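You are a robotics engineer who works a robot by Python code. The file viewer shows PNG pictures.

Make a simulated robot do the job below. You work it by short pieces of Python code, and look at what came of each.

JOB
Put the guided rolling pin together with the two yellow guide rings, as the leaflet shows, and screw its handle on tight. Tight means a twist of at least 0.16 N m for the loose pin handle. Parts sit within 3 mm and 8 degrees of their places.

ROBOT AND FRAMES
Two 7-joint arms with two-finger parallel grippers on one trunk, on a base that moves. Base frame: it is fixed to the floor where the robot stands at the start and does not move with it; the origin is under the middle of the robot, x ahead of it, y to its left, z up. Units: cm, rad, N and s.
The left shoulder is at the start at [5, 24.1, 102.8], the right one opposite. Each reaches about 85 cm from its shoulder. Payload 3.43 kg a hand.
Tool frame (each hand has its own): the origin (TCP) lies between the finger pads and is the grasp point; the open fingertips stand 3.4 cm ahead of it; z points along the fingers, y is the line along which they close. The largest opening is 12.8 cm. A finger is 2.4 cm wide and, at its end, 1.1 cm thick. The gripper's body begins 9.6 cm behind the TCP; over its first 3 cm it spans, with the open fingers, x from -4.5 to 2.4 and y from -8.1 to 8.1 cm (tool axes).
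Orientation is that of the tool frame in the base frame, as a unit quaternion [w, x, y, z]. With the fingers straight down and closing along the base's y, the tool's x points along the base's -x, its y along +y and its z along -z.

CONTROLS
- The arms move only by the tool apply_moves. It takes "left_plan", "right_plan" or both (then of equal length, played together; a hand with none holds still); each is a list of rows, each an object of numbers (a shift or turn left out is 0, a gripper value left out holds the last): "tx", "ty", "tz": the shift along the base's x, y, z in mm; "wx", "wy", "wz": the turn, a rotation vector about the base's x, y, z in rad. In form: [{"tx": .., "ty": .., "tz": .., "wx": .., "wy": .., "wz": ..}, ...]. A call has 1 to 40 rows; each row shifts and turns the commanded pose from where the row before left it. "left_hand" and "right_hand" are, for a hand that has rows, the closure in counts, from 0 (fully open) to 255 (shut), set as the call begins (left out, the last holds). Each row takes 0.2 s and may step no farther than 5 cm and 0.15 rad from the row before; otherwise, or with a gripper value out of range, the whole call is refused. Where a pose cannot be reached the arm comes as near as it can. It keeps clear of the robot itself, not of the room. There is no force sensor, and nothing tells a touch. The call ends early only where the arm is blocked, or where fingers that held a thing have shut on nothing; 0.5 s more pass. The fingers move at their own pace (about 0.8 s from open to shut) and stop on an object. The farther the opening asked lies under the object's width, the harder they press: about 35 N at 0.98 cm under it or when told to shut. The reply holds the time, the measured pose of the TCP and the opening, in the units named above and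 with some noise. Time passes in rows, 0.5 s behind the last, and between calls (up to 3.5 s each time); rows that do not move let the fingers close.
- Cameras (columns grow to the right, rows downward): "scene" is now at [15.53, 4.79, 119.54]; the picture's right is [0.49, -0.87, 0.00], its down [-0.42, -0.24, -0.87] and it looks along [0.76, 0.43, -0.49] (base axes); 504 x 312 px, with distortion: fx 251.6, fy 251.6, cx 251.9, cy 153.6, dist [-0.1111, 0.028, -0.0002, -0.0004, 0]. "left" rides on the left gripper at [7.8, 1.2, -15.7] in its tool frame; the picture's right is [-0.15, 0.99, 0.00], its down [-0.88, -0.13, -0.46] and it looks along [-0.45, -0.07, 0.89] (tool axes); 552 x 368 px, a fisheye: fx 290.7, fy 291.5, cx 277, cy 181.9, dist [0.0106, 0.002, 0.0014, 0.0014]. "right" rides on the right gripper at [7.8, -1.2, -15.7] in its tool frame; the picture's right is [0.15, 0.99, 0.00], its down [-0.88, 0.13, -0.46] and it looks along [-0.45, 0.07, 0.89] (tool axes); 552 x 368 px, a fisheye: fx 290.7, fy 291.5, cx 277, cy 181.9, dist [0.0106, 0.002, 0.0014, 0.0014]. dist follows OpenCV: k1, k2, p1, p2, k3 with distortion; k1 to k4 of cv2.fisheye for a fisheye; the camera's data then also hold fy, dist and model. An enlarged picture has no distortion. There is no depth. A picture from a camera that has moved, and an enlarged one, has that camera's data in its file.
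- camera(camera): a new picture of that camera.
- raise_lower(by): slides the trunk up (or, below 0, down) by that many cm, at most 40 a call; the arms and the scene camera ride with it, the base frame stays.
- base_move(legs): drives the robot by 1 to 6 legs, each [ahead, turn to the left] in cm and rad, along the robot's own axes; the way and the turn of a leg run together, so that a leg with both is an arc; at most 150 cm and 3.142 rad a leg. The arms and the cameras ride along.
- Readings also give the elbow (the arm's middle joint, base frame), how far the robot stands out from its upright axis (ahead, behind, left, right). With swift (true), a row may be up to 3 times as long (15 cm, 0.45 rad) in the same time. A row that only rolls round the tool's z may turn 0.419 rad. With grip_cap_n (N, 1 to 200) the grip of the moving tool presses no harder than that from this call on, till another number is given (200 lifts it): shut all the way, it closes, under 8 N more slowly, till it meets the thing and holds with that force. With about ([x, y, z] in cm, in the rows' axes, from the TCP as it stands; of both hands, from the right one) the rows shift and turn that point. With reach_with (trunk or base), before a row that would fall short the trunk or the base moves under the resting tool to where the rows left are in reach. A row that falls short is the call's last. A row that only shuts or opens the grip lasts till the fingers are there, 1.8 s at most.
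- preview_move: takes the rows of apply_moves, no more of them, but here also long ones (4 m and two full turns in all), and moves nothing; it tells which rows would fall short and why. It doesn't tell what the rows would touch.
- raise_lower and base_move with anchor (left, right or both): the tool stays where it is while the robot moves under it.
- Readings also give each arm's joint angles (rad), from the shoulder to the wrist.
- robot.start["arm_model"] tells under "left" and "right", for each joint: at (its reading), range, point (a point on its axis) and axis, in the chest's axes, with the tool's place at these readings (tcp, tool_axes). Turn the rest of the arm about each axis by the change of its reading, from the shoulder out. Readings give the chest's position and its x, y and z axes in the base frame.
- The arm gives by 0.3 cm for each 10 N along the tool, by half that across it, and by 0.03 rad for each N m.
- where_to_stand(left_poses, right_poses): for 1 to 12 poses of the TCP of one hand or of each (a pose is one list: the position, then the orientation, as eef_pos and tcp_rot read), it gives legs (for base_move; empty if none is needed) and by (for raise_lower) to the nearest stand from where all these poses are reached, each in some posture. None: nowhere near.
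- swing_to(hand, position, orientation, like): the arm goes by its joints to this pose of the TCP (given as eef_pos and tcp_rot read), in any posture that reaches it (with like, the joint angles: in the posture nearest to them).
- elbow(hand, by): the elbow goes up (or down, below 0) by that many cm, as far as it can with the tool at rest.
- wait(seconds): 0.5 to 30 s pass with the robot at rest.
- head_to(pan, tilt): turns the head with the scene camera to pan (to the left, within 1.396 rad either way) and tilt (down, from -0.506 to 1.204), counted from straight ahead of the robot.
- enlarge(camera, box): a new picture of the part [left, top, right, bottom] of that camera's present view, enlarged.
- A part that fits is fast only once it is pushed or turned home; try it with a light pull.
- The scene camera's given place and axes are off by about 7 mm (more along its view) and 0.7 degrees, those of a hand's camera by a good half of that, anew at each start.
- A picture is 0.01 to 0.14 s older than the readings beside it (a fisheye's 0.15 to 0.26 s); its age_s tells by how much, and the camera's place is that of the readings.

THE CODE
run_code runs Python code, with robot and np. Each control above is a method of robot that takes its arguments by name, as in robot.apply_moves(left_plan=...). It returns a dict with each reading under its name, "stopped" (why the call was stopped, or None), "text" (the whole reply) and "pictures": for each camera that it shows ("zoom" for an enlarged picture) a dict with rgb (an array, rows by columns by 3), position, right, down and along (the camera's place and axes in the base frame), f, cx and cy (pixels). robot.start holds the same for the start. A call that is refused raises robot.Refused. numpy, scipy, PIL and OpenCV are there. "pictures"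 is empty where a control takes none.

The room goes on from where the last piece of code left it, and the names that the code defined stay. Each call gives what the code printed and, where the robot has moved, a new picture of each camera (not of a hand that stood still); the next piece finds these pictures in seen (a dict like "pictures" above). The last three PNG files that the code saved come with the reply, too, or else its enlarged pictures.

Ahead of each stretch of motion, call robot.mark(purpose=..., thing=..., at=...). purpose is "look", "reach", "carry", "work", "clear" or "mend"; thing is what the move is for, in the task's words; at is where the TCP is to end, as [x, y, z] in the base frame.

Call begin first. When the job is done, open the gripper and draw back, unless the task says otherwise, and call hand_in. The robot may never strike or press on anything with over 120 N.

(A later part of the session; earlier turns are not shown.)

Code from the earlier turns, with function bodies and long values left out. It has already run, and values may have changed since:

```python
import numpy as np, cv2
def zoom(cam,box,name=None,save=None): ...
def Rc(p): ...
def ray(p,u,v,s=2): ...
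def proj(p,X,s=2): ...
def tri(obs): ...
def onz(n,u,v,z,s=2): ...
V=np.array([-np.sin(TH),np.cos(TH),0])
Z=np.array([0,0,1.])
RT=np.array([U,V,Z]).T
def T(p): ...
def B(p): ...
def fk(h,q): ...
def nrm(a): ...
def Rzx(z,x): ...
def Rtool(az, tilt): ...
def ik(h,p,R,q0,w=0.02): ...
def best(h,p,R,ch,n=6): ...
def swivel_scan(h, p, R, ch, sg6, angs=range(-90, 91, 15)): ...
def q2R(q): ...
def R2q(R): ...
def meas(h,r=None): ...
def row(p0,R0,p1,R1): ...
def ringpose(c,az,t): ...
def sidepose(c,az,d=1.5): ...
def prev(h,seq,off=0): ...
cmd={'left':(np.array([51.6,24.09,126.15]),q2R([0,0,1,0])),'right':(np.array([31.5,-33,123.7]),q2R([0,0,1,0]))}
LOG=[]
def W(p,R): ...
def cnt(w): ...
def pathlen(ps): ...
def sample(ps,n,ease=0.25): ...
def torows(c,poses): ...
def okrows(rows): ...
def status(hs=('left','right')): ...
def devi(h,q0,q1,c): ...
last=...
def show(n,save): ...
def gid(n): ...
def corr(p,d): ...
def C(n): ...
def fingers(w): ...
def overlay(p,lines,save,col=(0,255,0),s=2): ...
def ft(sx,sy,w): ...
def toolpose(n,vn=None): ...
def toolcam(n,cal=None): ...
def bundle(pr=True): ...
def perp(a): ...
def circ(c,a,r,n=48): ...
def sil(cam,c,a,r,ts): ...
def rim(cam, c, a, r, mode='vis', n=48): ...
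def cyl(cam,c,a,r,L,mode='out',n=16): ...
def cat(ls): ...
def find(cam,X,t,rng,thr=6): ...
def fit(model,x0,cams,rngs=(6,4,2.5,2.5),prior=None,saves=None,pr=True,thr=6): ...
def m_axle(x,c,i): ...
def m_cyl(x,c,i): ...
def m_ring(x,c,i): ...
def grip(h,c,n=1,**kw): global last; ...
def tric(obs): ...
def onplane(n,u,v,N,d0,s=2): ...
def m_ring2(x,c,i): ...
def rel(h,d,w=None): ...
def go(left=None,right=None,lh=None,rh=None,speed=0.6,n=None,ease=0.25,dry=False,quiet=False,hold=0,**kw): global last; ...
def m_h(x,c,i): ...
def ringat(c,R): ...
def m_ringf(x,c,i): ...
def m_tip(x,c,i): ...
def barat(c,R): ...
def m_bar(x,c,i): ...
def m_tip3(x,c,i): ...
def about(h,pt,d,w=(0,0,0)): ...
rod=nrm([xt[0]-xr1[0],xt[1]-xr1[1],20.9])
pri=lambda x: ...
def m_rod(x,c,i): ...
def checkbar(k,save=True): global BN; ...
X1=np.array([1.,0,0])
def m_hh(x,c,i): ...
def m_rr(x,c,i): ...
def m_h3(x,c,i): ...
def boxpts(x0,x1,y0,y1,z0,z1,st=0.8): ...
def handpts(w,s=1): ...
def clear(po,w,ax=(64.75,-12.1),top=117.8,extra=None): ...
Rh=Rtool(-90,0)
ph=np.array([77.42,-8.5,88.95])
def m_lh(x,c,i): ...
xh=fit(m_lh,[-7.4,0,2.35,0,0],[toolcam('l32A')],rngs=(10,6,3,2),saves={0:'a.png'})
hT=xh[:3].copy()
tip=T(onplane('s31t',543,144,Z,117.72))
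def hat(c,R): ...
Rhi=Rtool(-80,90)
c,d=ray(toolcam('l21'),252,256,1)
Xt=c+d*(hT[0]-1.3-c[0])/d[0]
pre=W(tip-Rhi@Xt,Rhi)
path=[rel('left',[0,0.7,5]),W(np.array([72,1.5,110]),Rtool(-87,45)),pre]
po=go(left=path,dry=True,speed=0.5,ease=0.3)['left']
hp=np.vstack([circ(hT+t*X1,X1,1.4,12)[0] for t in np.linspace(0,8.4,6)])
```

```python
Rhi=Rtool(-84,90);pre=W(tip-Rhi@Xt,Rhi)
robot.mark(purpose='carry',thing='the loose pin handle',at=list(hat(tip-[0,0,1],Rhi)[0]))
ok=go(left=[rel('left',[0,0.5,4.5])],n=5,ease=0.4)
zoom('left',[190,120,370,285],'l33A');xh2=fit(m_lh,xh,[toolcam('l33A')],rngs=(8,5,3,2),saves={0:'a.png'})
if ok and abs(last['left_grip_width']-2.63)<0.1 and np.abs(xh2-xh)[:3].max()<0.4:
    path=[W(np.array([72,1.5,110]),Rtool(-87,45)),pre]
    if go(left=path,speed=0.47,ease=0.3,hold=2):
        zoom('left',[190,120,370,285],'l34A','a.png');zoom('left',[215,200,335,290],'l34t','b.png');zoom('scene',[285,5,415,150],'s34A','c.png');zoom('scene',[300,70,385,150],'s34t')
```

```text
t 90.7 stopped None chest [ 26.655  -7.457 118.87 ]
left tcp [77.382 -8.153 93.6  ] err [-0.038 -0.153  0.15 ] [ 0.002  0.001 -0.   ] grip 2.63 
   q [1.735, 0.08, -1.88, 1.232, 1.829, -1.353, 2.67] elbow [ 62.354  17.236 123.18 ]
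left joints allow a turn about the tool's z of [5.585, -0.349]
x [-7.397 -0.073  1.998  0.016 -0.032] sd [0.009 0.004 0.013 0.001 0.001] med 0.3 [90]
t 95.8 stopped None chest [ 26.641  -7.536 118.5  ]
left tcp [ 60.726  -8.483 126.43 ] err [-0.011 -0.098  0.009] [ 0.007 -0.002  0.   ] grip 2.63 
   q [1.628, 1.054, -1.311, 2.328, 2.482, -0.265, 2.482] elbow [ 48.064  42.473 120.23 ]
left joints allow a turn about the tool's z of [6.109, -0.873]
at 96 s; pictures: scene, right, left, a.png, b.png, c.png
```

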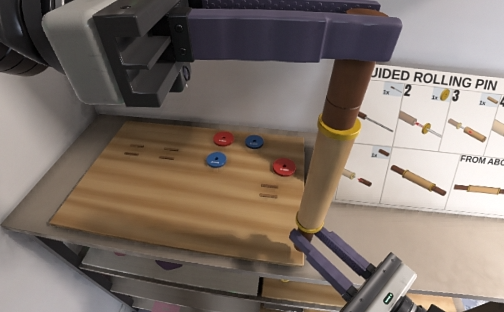

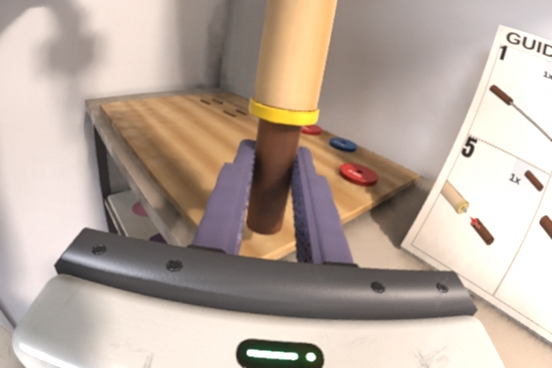

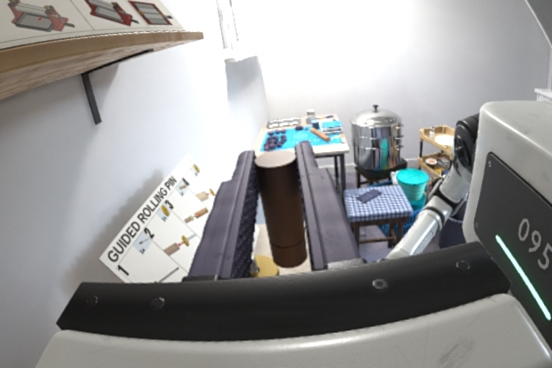

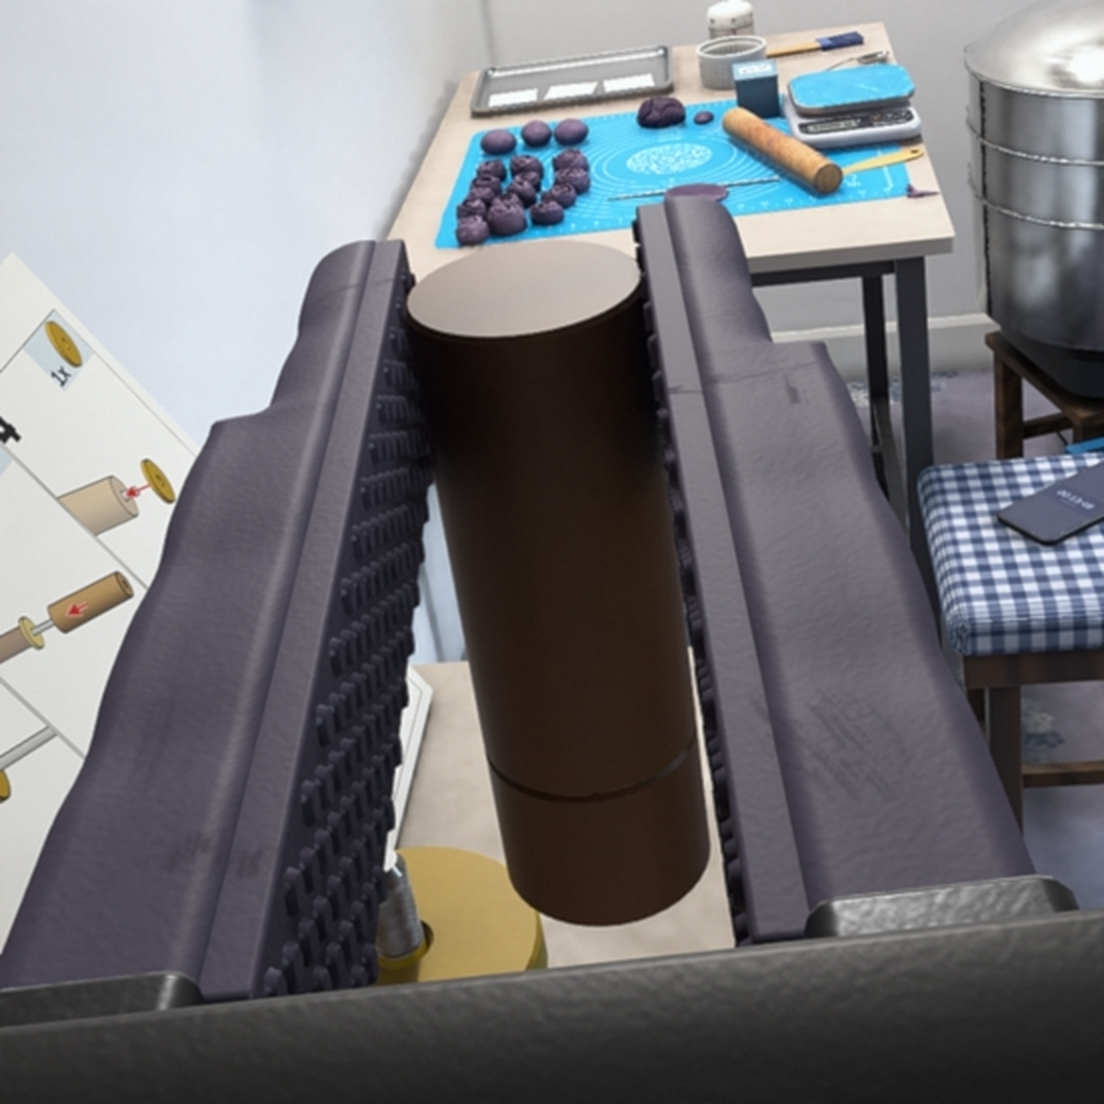

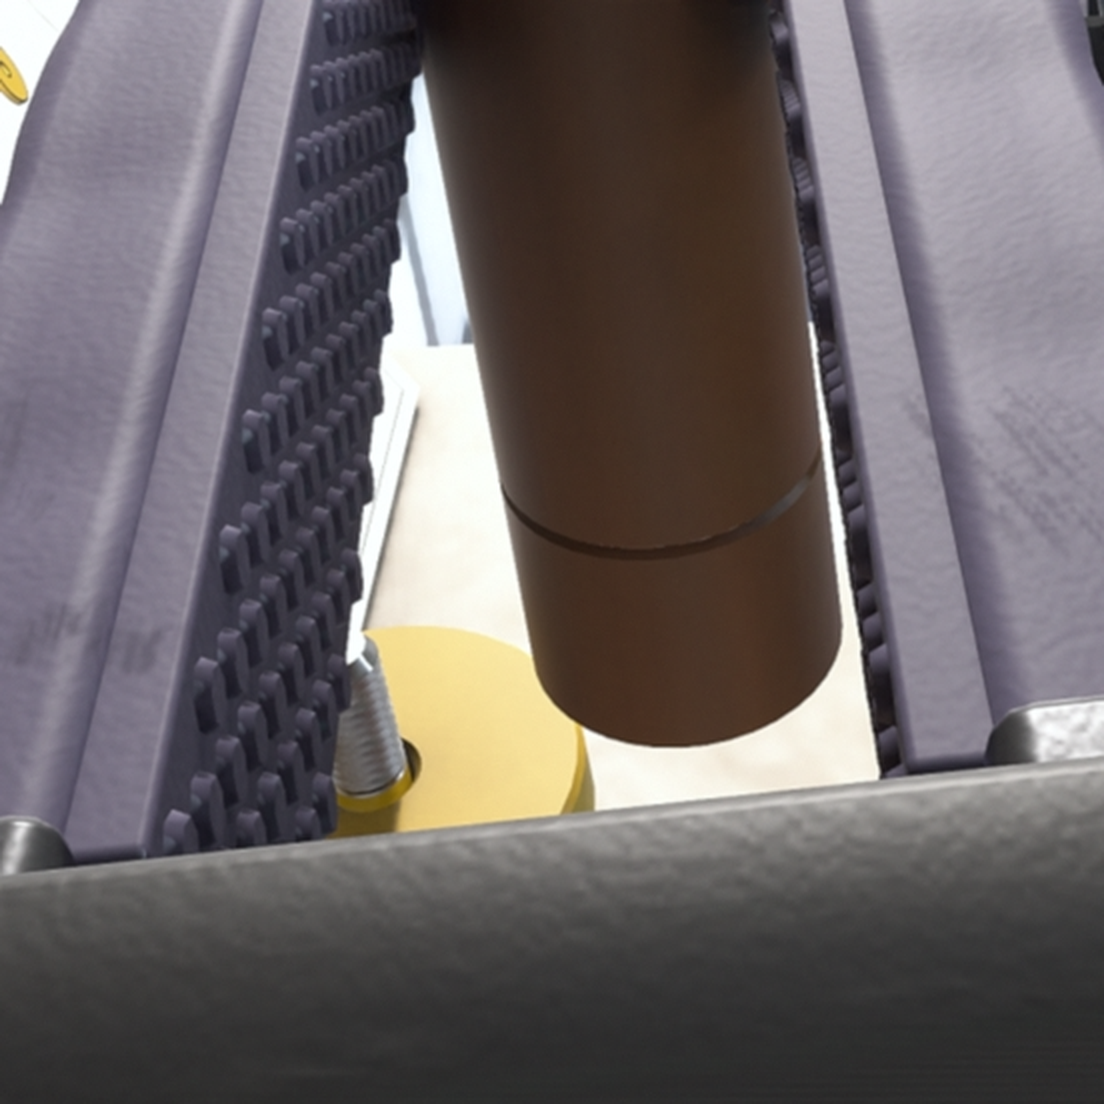

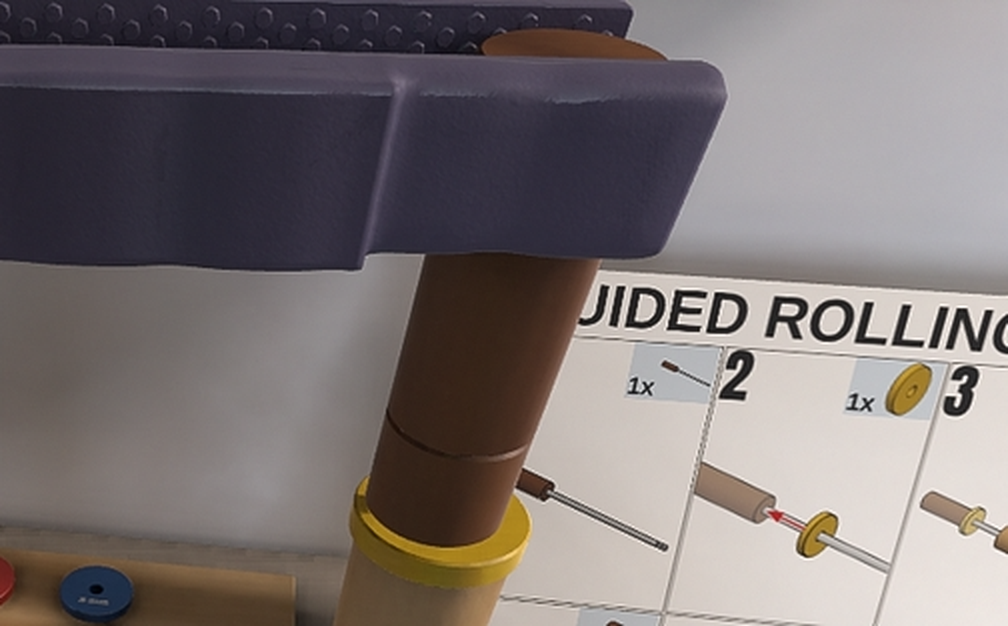

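```python
def m_hw(x,c,i):
    p=B(x[:3]);a=B(nrm([x[3],x[4],1]));r=x[5]
    L=[sil(c,p,a,r,np.linspace(.2,4.6,20)),rim(c,p+0.05*a,-a,r,'out',64)]
    if i==0: L.append(rim(c,p+x[6]*a,a,1.32,'all'))
    return L
p,R=toolpose('l34A');a=T(R[:,0])
xw=fit(m_hw,np.r_[T(p+R@[-7.45,-0.05,2.25]),a[0],a[1],1.4,8.4],[C(n) for n in('l34A','l34t','s34A','s34t')],rngs=(12,6,3,2),saves={0:'a.png',2:'b.png'})
print('in tool',R.T@(B(xw[:3])-p),R.T@B(nrm([xw[3],xw[4],1])))
def m_r2(x,c,i):
    p=B(x[:3]);return [rim(c,p,Z,2.135,'all',96),rim(c,p-0.06*Z,Z,2.2,'out',96),rim(c,p-0.74*Z,-Z,2.2,'out',96)]
x31=fit(m_r2,tip-[0,0,1.72],[C('s31t')],rngs=(10,6,3,2))
x34=fit(m_r2,x31,[C('s34t'),C('l34t')],rngs=(6,3,2))
print('thread foot, left cam',T(onplane('l34t',369,769,V,tip[1])),'tip',T(onplane('l34t',341,648,V,tip[1])))
overlay(C('l34t'),[circ(B(tip),Z,0.295)[0],circ(B(tip)-1.6*Z,Z,0.4)[0],circ(B(x34),Z,2.135)[0]],'c.png')
```

```text
x [ 61.084 -10.799 118.709  -0.019   0.004   1.4     8.621] sd [0.002 0.003 0.003 0.001 0.001 0.001 0.005] med 0.15 [92, 45, 70, 69]
in tool [-7.692 -0.106  2.158] [ 1.     0.016 -0.013]
x [ 64.787 -12.072 115.939] sd [0.01  0.003 0.007] med 0.3 [181]
x [ 64.698 -12.035 116.024] sd [0.003 0.003 0.003] med 0.26 [128, 65]
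thread foot, left cam [ 64.787 -12.035 116.126] tip [ 64.752 -12.035 117.75 ]
at 96 s; pictures: a.png, b.png, c.png
```

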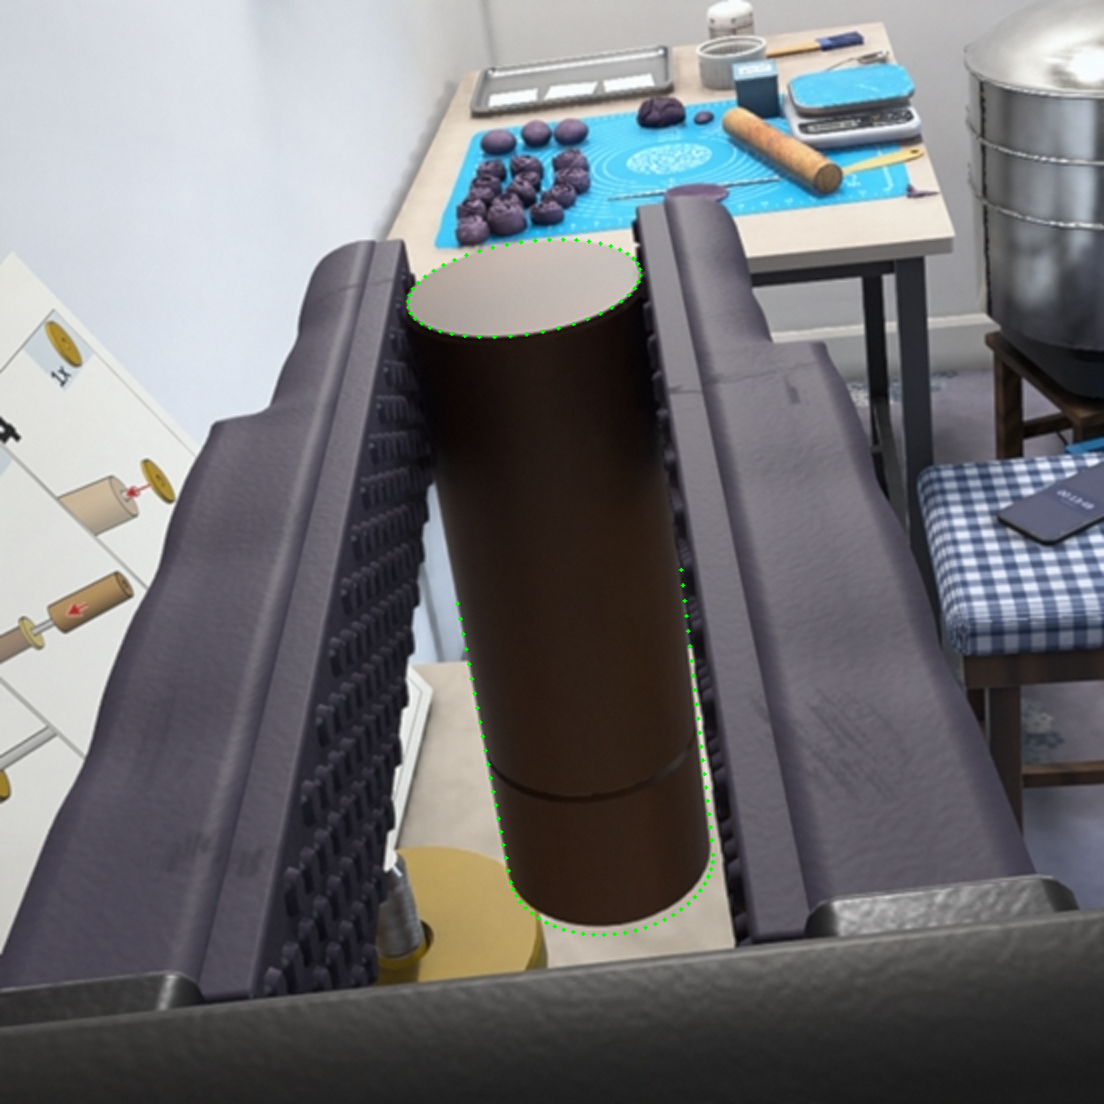

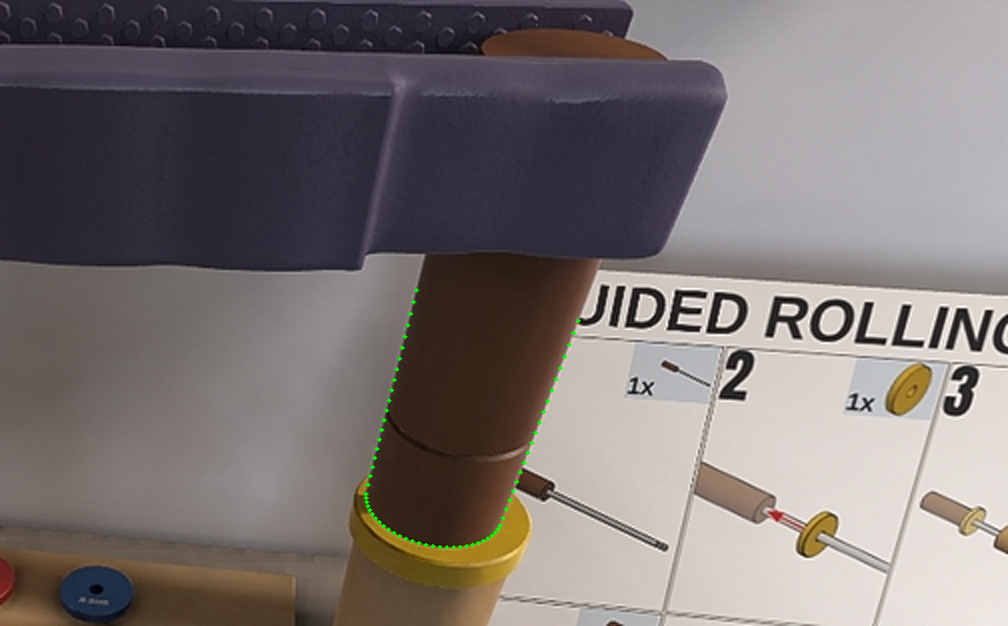

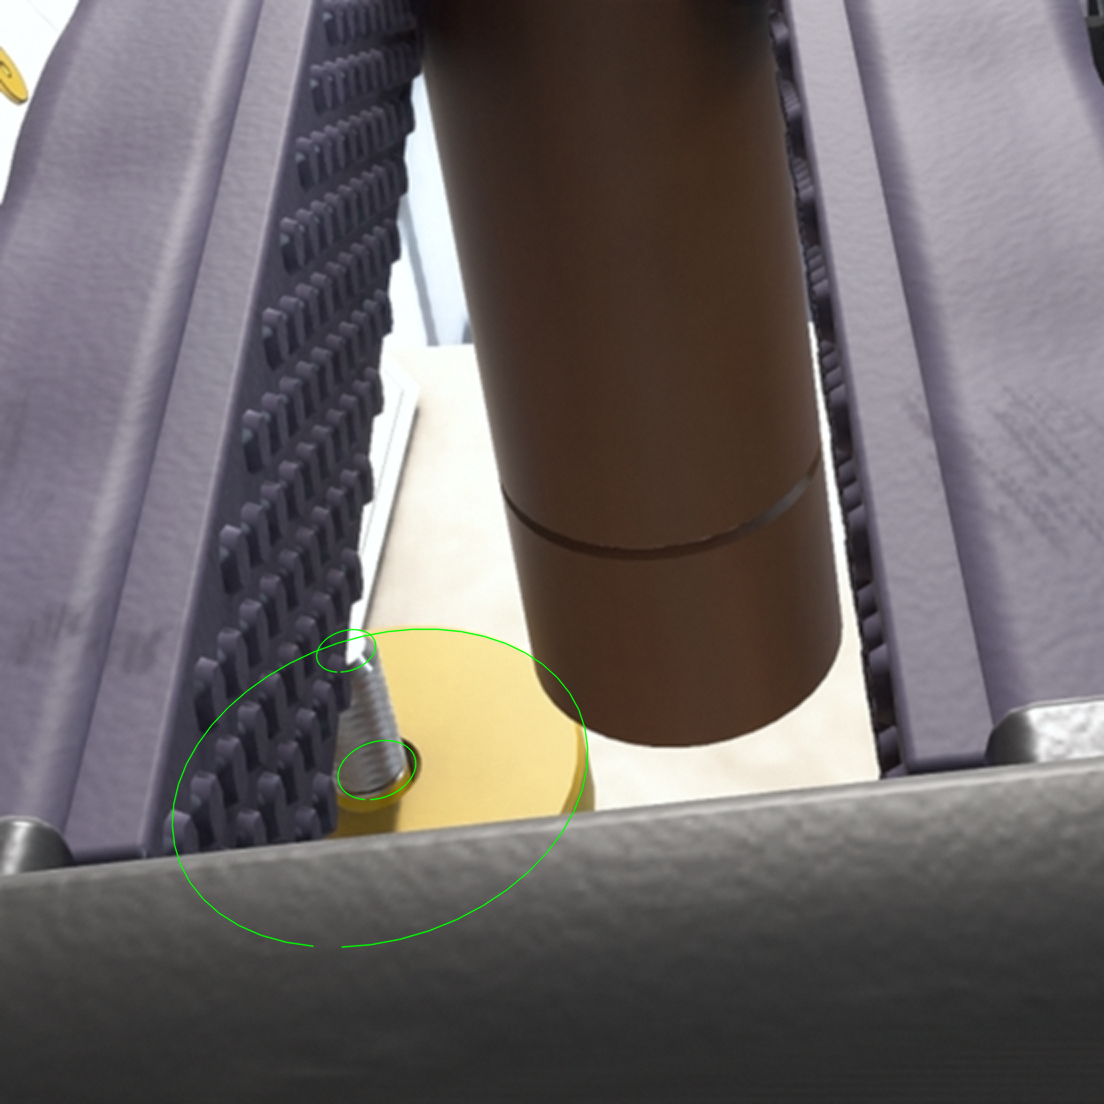

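```python
def m_joint(x,c,i):
    o=B(x[9:12]) if i<2 else 0
    p=B(x[:3])+o;a=B(nrm([x[3],x[4],1]));q=B(x[6:9])+o
    L=[sil(c,p,a,1.4,np.linspace(.2,4.6,20)),rim(c,p+0.07*a,-a,1.4,'out',64)]
    if i==0: L.append(rim(c,p+x[5]*a,a,1.32,'all'))
    for X,t,v in (rim(c,q-0.06*Z,Z,2.2,'out',72),rim(c,q-0.74*Z,-Z,2.2,'out',72)):
        # drop ring points hidden by the handle
        d=c['position']-X;s=np.linspace(0,0.6,60);Y=X[:,None]+s[None,:,None]*d[:,None]-p;h=Y@a;rr=np.linalg.norm(Y-h[...,None]*a,axis=2)
        L.append((X,t,v&~((rr<1.55)&(h>-0.15)&(h<8.5)).any(1)))
    return L
prj=lambda x:np.r_[(x[5]-8.4)/0.03,x[9:12]/0.1]
x0=np.r_[61.0,-10.8,118.85,-0.015,0.004,8.4,64.75,-12.05,115.98,0,0,0.08]
xj=fit(m_joint,x0,[C(n) for n in('l34A','l34t','s34A','s34t')],rngs=(10,8,5,3,2),saves={1:'a.png',3:'b.png'},prior=prj)
```

```text
x [ 61.038 -10.782 118.722  -0.02    0.003   8.45   64.821 -12.064 115.917   0.039   0.047   0.178] sd [0.014 0.004 0.011 0.001 0.001 0.007 0.014 0.005 0.012 0.014 0.012 0.015] med 0.24 [140, 90, 116, 115]
at 96 s; pictures: a.png, b.png
```

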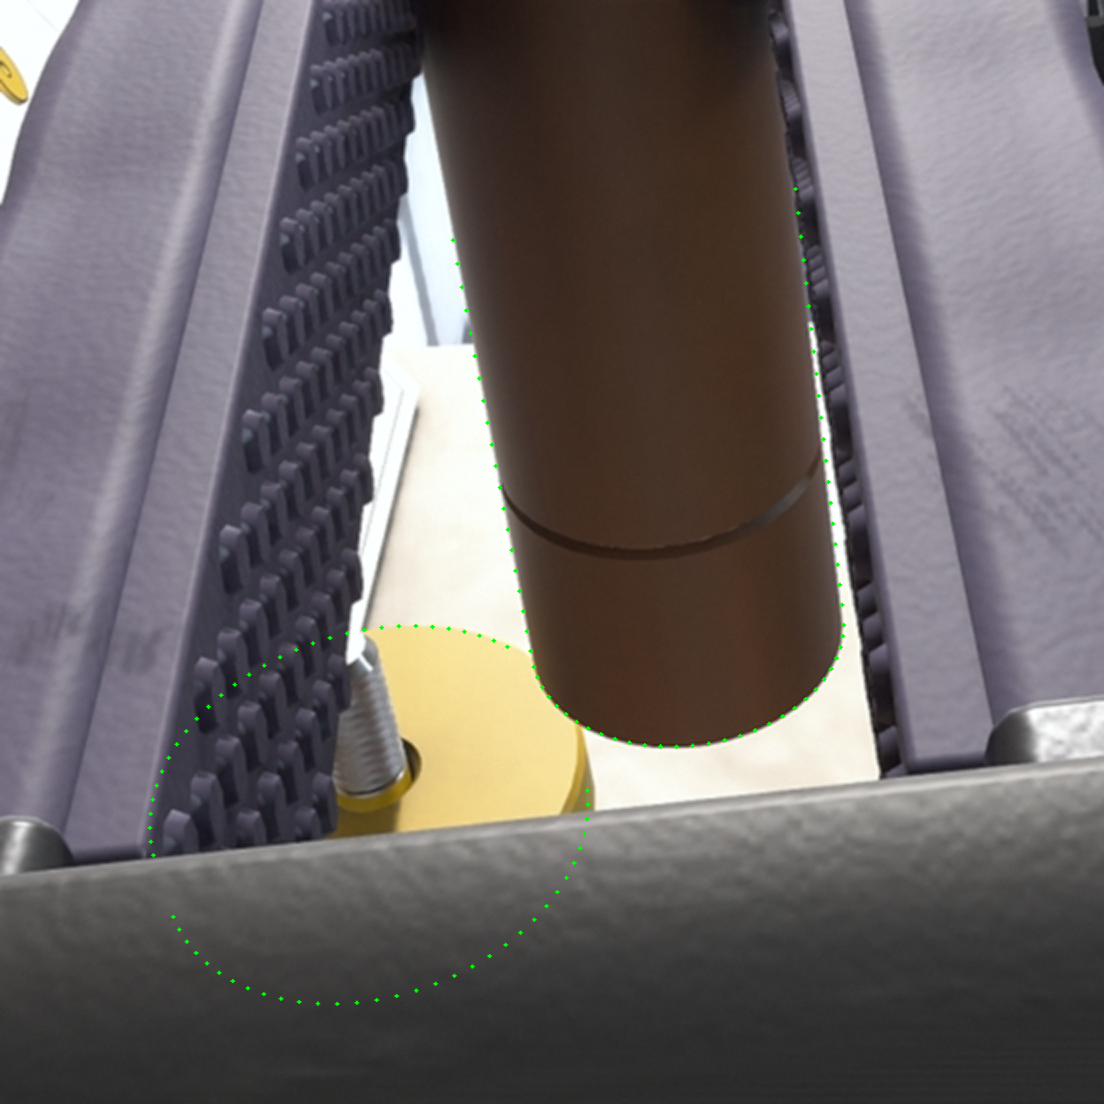

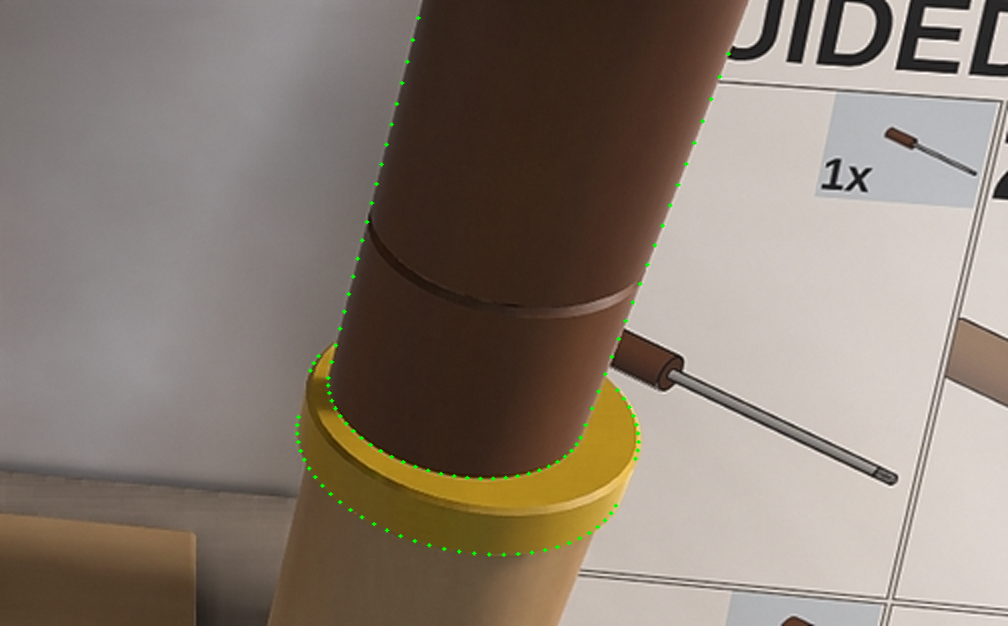

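```python
tip=xj[6:9]+[-0.02,0,1.72];w=np.cross(nrm([xj[3],xj[4],1]),rod);d=tip+[-0.04,0,0.35]-xj[:3];print(w,d)
go(left=[about('left',xj[:3],d*[.8,.8,.4],w*.8),about('left',xj[:3],d,w)],n=5,ease=0.4,hold=3)
def checkh(k,x0,sv={1:'a.png',3:'b.png'}):
    zoom('left',[190,120,370,285],f'l{k}A');zoom('left',[235,200,345,290],f'l{k}t');zoom('scene',[285,5,415,150],f's{k}A');zoom('scene',[300,70,385,150],f's{k}t')
    x=fit(m_joint,x0,[C(f'{c}{k}{s}') for c in'ls' for s in'At'],rngs=(12,8,5,3,2),saves=sv,prior=prj);print('mouth - ring',x[:3]-x[6:9]);return x
x0=xj.copy();x0[:3]+=d;x0[3:5]=rod[:2]
xj=checkh(35,x0)
```

```text
[-0.007  0.016 -0.   ] [ 3.724 -1.283 -0.734]
t 97.5 stopped None chest [ 26.641  -7.536 118.5  ]
left tcp [ 64.505  -9.734 125.69 ] err [-0.082 -0.122  0.017] [ 0.004 -0.004 -0.003] grip 2.63 
   q [1.543, 0.956, -1.278, 2.196, 2.487, -0.309, 2.412] elbow [ 50.875  40.86  118.83 ]
left joints allow a turn about the tool's z of [5.934, -0.873]
x [ 64.722 -12.024 118.018  -0.002   0.012   8.492  64.854 -12.074 115.879  -0.037  -0.119   0.202] sd [0.015 0.005 0.011 0.    0.001 0.008 0.015 0.005 0.012 0.015 0.012 0.015] med 0.23 [124, 74, 127, 121]
mouth - ring [-0.132  0.05   2.139]
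at 98 s; pictures: scene, left, a.png, b.png
```

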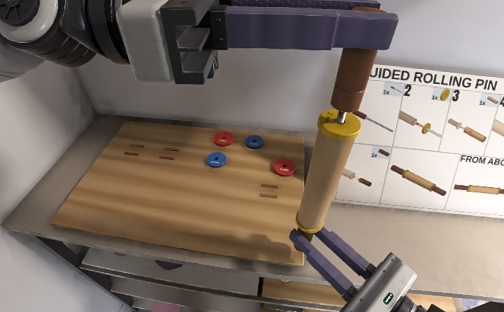

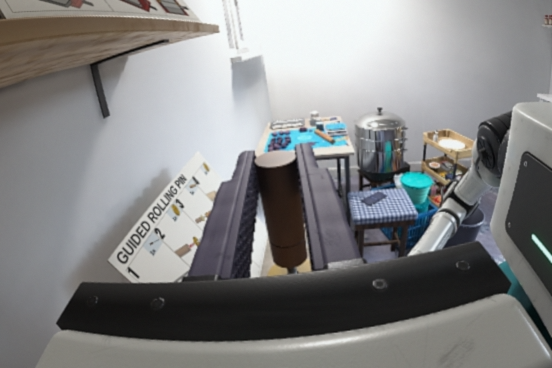

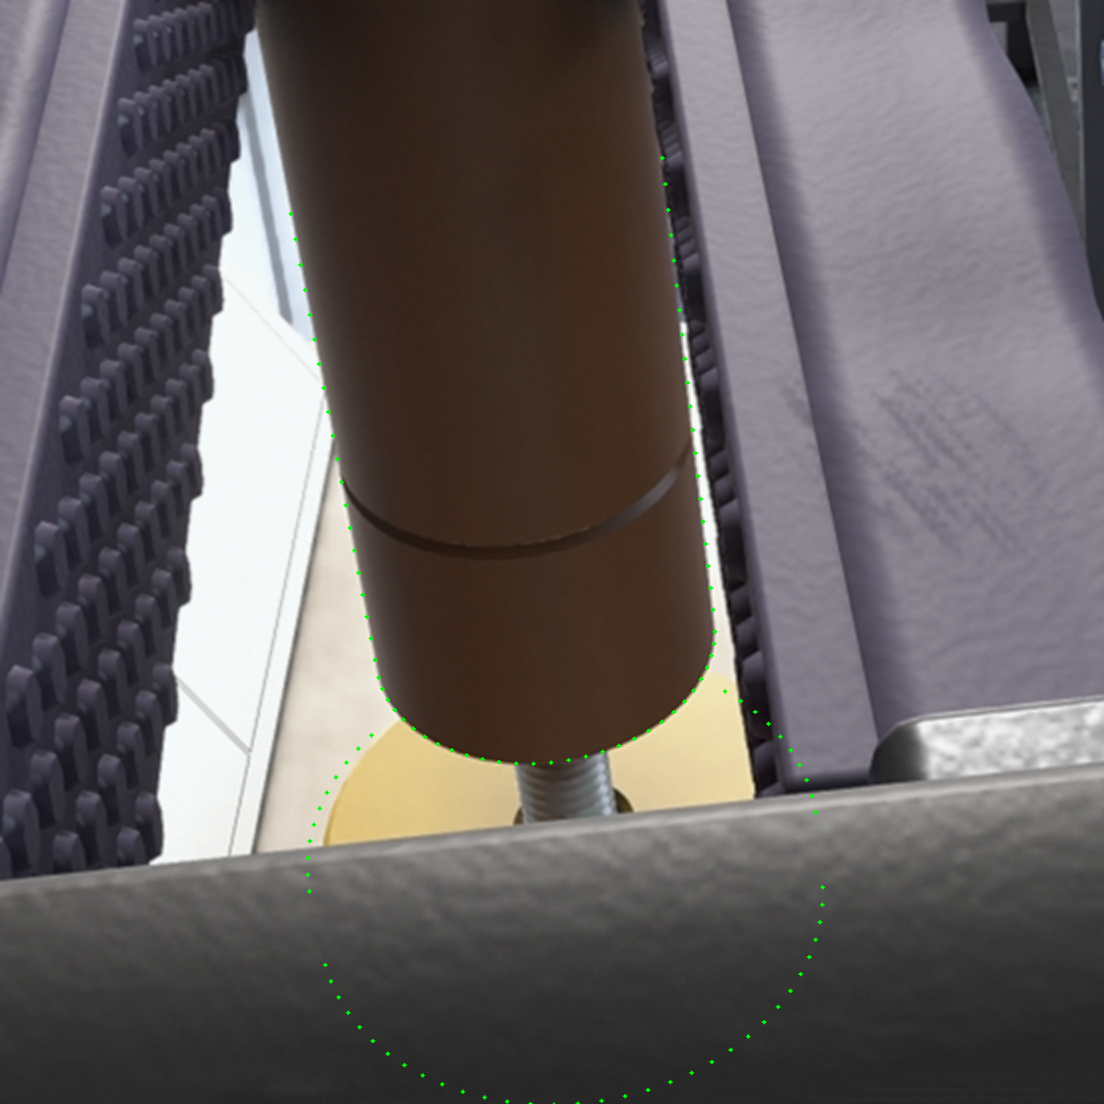

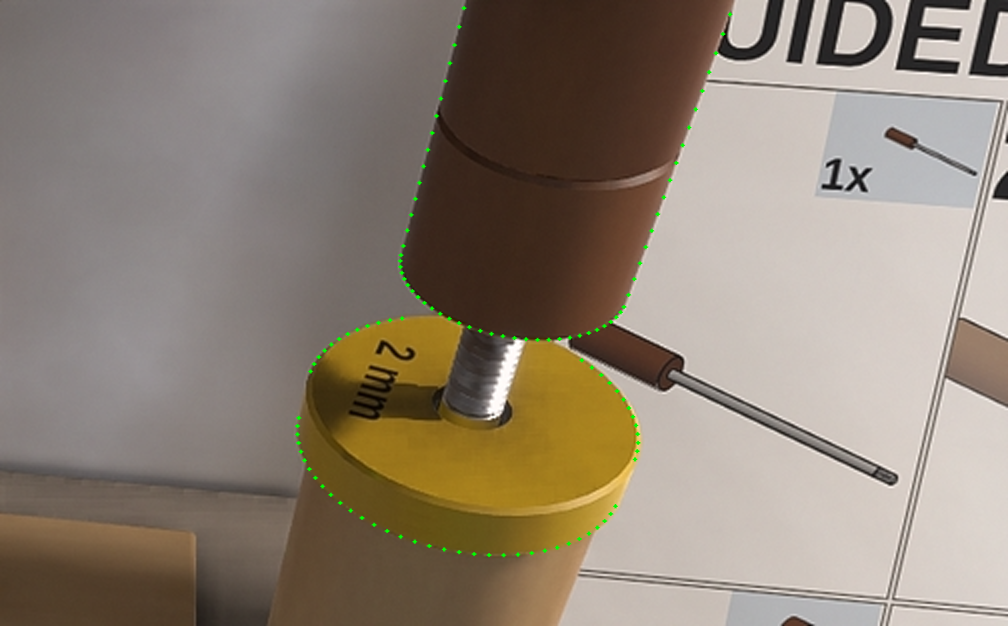

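```python
def latoff(n,uv,p,a):
    c,d=ray(C(n),*uv);nn=nrm(np.cross(d,a));return T(nn),(c-p)@nn
a=B(nrm([xj[3],xj[4],1]))
n1,e1=latoff('l35t',(566.5,800),B(xj[:3]+xj[9:12]),a);n2,e2=latoff('s35t',(479.5,385),B(xj[:3]),a)
d=np.linalg.solve(np.array([n1[:2],n2[:2]]),[e1,e2]);print(n1,e1,n2,e2,d)
assert np.abs(d).max()<0.15
go(left=[rel('left',[d[0],d[1],-0.15]),rel('left',[d[0],d[1],-1.05])],n=6,ease=0.4,hold=1)
x0=xj.copy();x0[:3]+=[d[0],d[1],-1.0];x0[9:]=[0,0,.18]
xj=checkh(36,x0);status(['right'])
```

```text
[-0.986 -0.165 -0.   ] -0.016121173676492868 [-0.268 -0.963  0.011] 0.01706399700748984 [ 0.02  -0.023]
t 99.0 stopped None chest [ 26.644  -7.527 118.5  ]
left tcp [ 64.548  -9.663 124.71 ] err [-0.059 -0.028  0.087] [ 0.003 -0.003 -0.002] grip 2.63 
   q [1.501, 0.958, -1.269, 2.199, 2.484, -0.307, 2.381] elbow [ 50.885  40.993 117.56 ]
left joints allow a turn about the tool's z of [5.934, -0.873]
x [ 64.933 -12.021 116.907  -0.004   0.013   8.503  64.833 -12.041 115.898  -0.058   0.064   0.084] sd [0.015 0.005 0.012 0.    0.001 0.008 0.016 0.005 0.013 0.015 0.012 0.016] med 0.23 [125, 78, 123, 120]
mouth - ring [0.1   0.02  1.009]
t 99.0 stopped None chest [ 26.644  -7.527 118.5  ]
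right tcp [ 63.217 -13.397  92.92 ] err [ 0.122  0.163 -0.08 ] [-0.002  0.004 -0.002] grip 2.66 
   q [-0.293, 0.775, -0.569, 2.243, -2.875, -0.044, 0.155] elbow [ 26.758 -52.907  96.28 ]
left joints allow a turn about the tool's z of [5.934, -0.873]
at 99 s; pictures: scene, right, left, a.png, b.png
```

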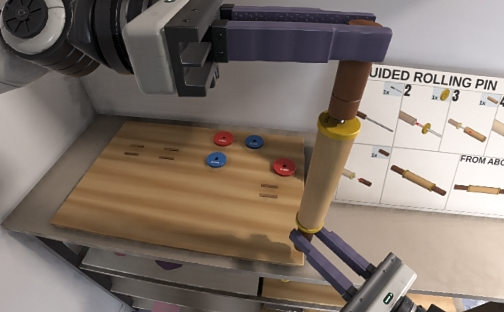

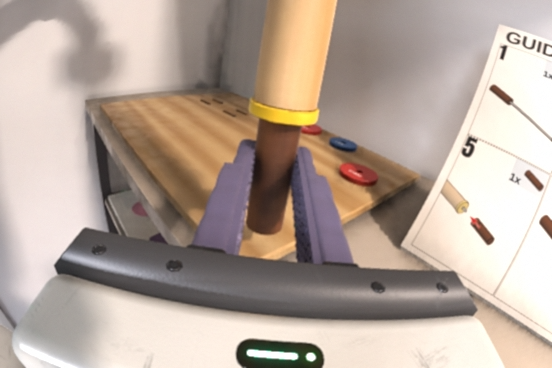

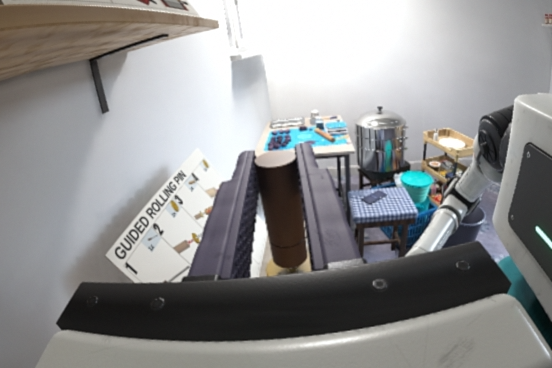

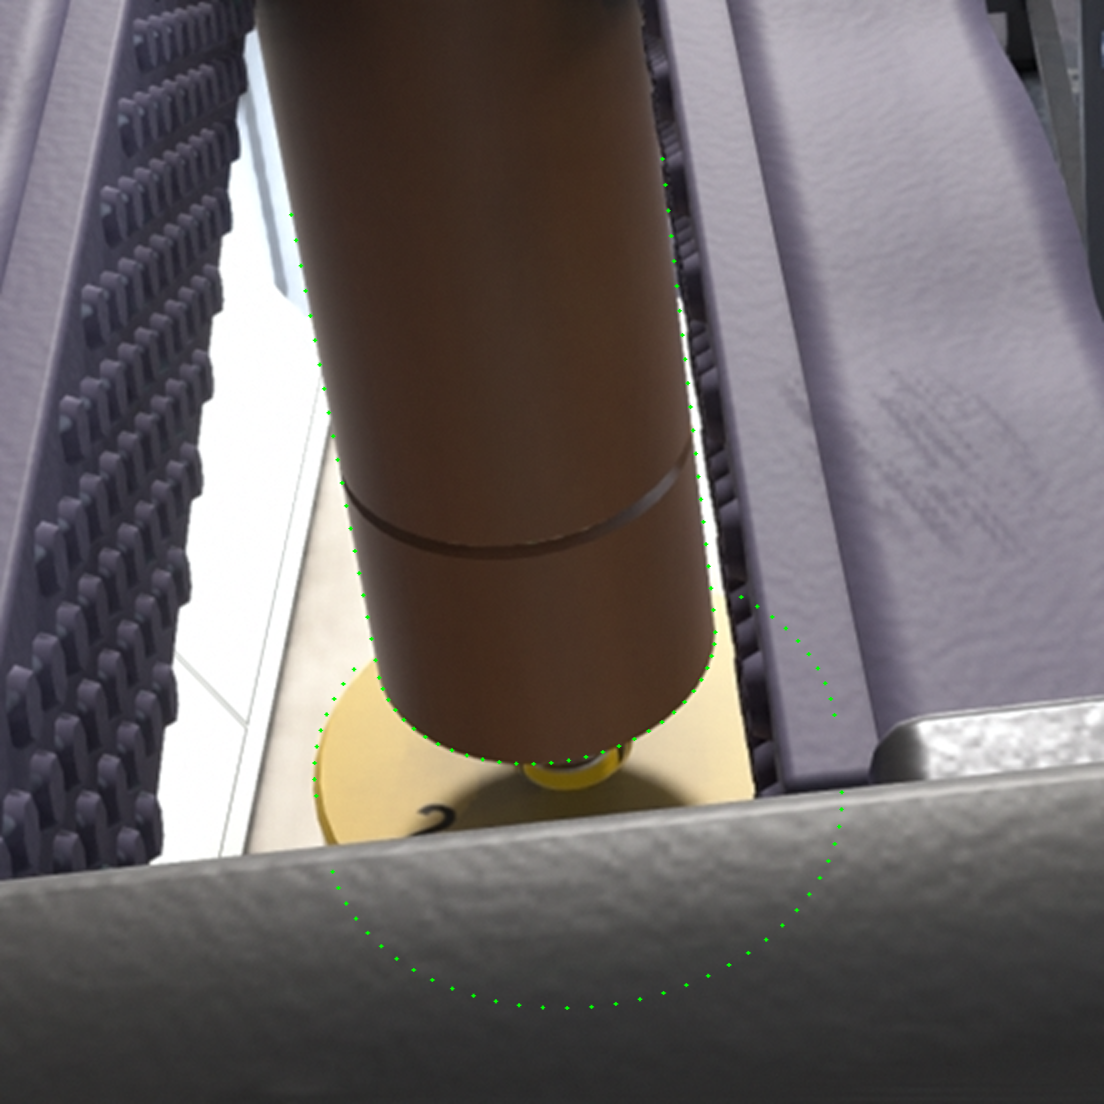

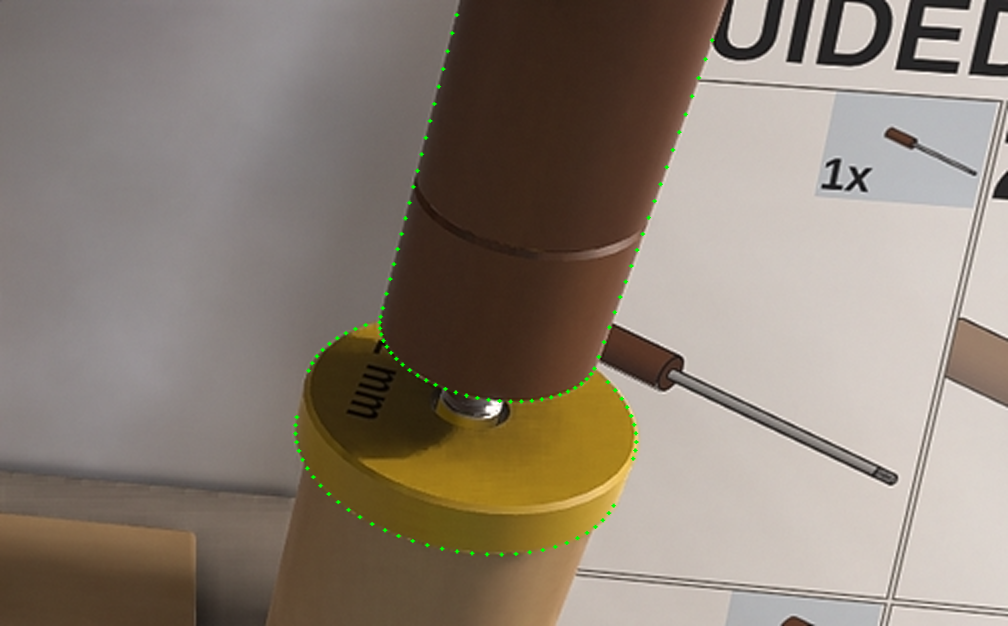

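```python
def m_gap(x,c,i):
    # coaxial handle and ring, scene camera only: x = u,v,ring top z,gap, handle v offset
    return m_joint(np.r_[x[0],x[1]+x[4],x[2]+x[3],rod[0],rod[1],8.4,x[:3],0,0,0],c,3)
def gap(n,g,sv=None):
    x=fit(m_gap,[64.8,-12.05,115.92,g,0],[C(n)],rngs=(14,8,5,3,2),saves={0:sv} if sv else None);return x
gap('s35t',2.05);gap('s36t',1.05)
go(left=[rel('left',[0,-0.007,-0.7])],n=4,ease=0.4,hold=1)
zoom('left',[235,200,345,290],'l37t','a.png');zoom('scene',[300,70,385,150],'s37t');xg=gap('s37t',0.5,'b.png');status(['right'])
```

```text
x [ 64.796 -12.064 115.927   2.039   0.021] sd [0.018 0.006 0.014 0.005 0.004] med 0.21 [122]
x [ 64.882 -12.058 115.863   1.076   0.056] sd [0.019 0.006 0.016 0.006 0.004] med 0.24 [121]
t 100.1 stopped None chest [ 26.641  -7.536 118.5  ]
left tcp [ 64.588  -9.602 124.12 ] err [-0.02   0.04   0.197] [ 0.001  0.002 -0.001] grip 2.63 
   q [1.477, 0.958, -1.264, 2.201, 2.482, -0.305, 2.367] elbow [ 50.906  40.893 117.33 ]
left joints allow a turn about the tool's z of [5.934, -0.873]
x [ 64.939 -12.022 115.704   0.61    0.037] sd [0.02  0.007 0.017 0.006 0.004] med 0.24 [123]
t 100.1 stopped None chest [ 26.641  -7.536 118.5  ]
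right tcp [ 63.148 -13.554  92.71 ] err [ 0.053  0.007 -0.29 ] [-0.004  0.005 -0.003] grip 2.66 
   q [-0.293, 0.775, -0.571, 2.241, -2.876, -0.044, 0.155] elbow [ 26.758 -52.907  96.28 ]
left joints allow a turn about the tool's z of [5.934, -0.873]
at 100 s; pictures: scene, right, left, a.png, b.png
```

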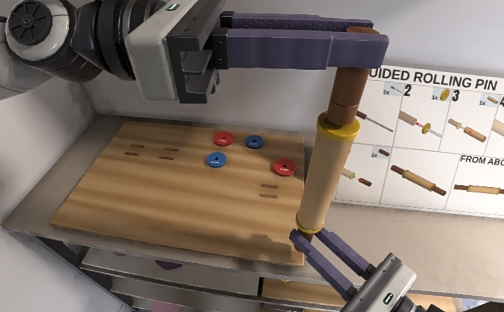

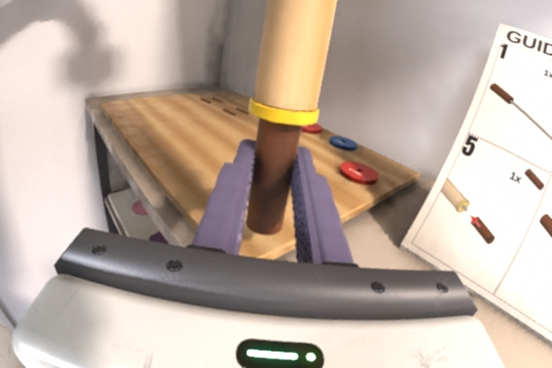

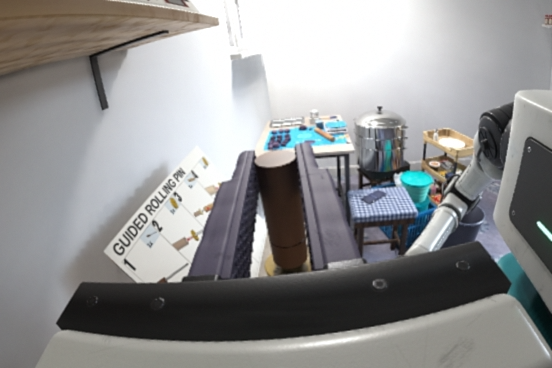

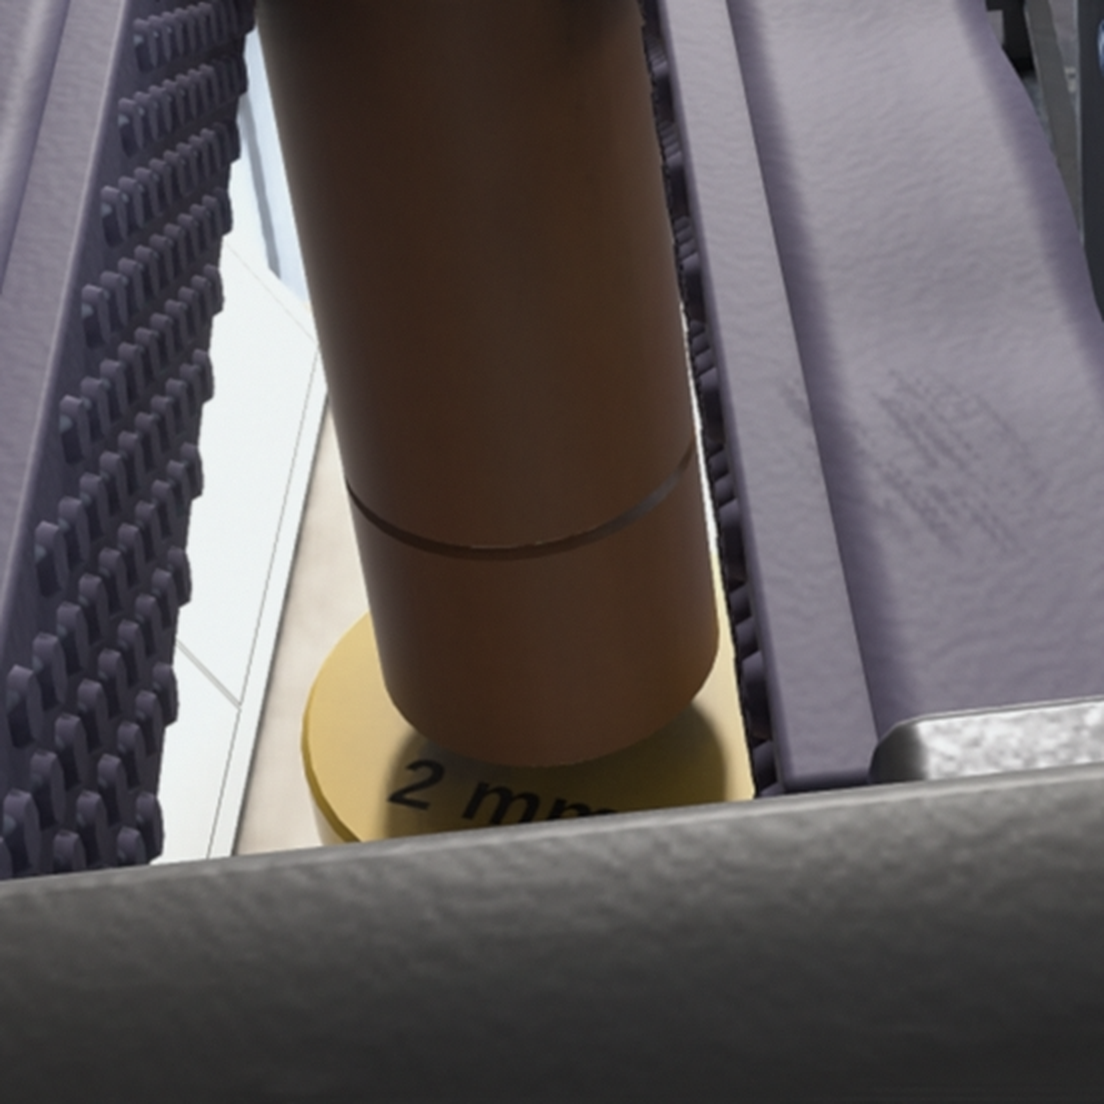

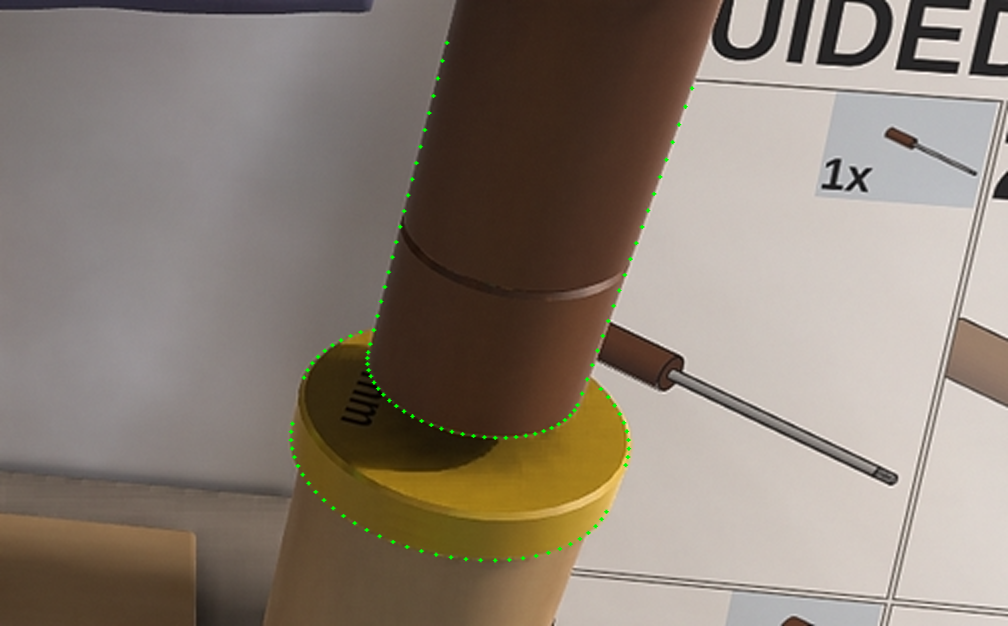

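```python
def play(h,poses,hold=0,**kw):
    global last
    rows=torows(cmd[h],poses)+[{'tx':0}]*hold
    last=robot.apply_moves(**{h+'_plan':rows},**kw);LOG.append(last)
    cmd[h]=poses[-1] if not last['stopped'] else meas(h)
    status([h]);return not last['stopped']
def eased(n,ease=0.3):
    t=(np.arange(n)+0.5)/n;v=np.minimum(1,np.minimum(t,1-t)/ease);return np.cumsum(v)/v.sum()
hT=np.array([-7.52,-0.07,2.17]);c=T(cmd['left'][0]+cmd['left'][1]@hT);print(c)
poses=[about('left',c,-rod*0.0*s,-rod*np.radians(45)*s) for s in eased(11)]
print(robot.preview_move(left_plan=torows(cmd['left'],poses))['text'])
robot.mark(purpose='work',thing='the loose pin handle: start the thread',at=list(poses[-1][0]))
play('left',poses,hold=1)
zoom('left',[235,200,345,290],'l38t','a.png');zoom('left',[190,120,370,285],'l38A');zoom('scene',[300,70,385,150],'s38t');xg=gap('s38t',0.55,'b.png');status(['right'])
```

```text
[ 64.78  -11.847 116.415]
every row is in reach
t 102.8 stopped None chest [ 26.65   -7.539 118.53 ]
left tcp [ 66.2   -10.075 124.08 ] err [0.043 0.086 0.147] [-0.007 -0.001 -0.003] grip 2.63 
   q [1.215, 0.297, -0.757, 1.33, 2.545, -1.531, 2.119] elbow [ 60.035  24.284 109.28 ]
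left joints allow a turn about the tool's z of [5.411, -1.047]
x [ 64.91  -12.037 115.739   0.595   0.034] sd [0.019 0.006 0.016 0.006 0.004] med 0.23 [122]
t 102.8 stopped None chest [ 26.65   -7.539 118.53 ]
right tcp [ 63.155 -13.566  92.74 ] err [ 0.06  -0.006 -0.26 ] [-0.002  0.005 -0.003] grip 2.66 
   q [-0.295, 0.773, -0.569, 2.239, -2.875, -0.045, 0.155] elbow [ 26.505 -52.505  96.2  ]
left joints allow a turn about the tool's z of [5.411, -1.047]
at 103 s; pictures: scene, right, left, a.png, b.png
```

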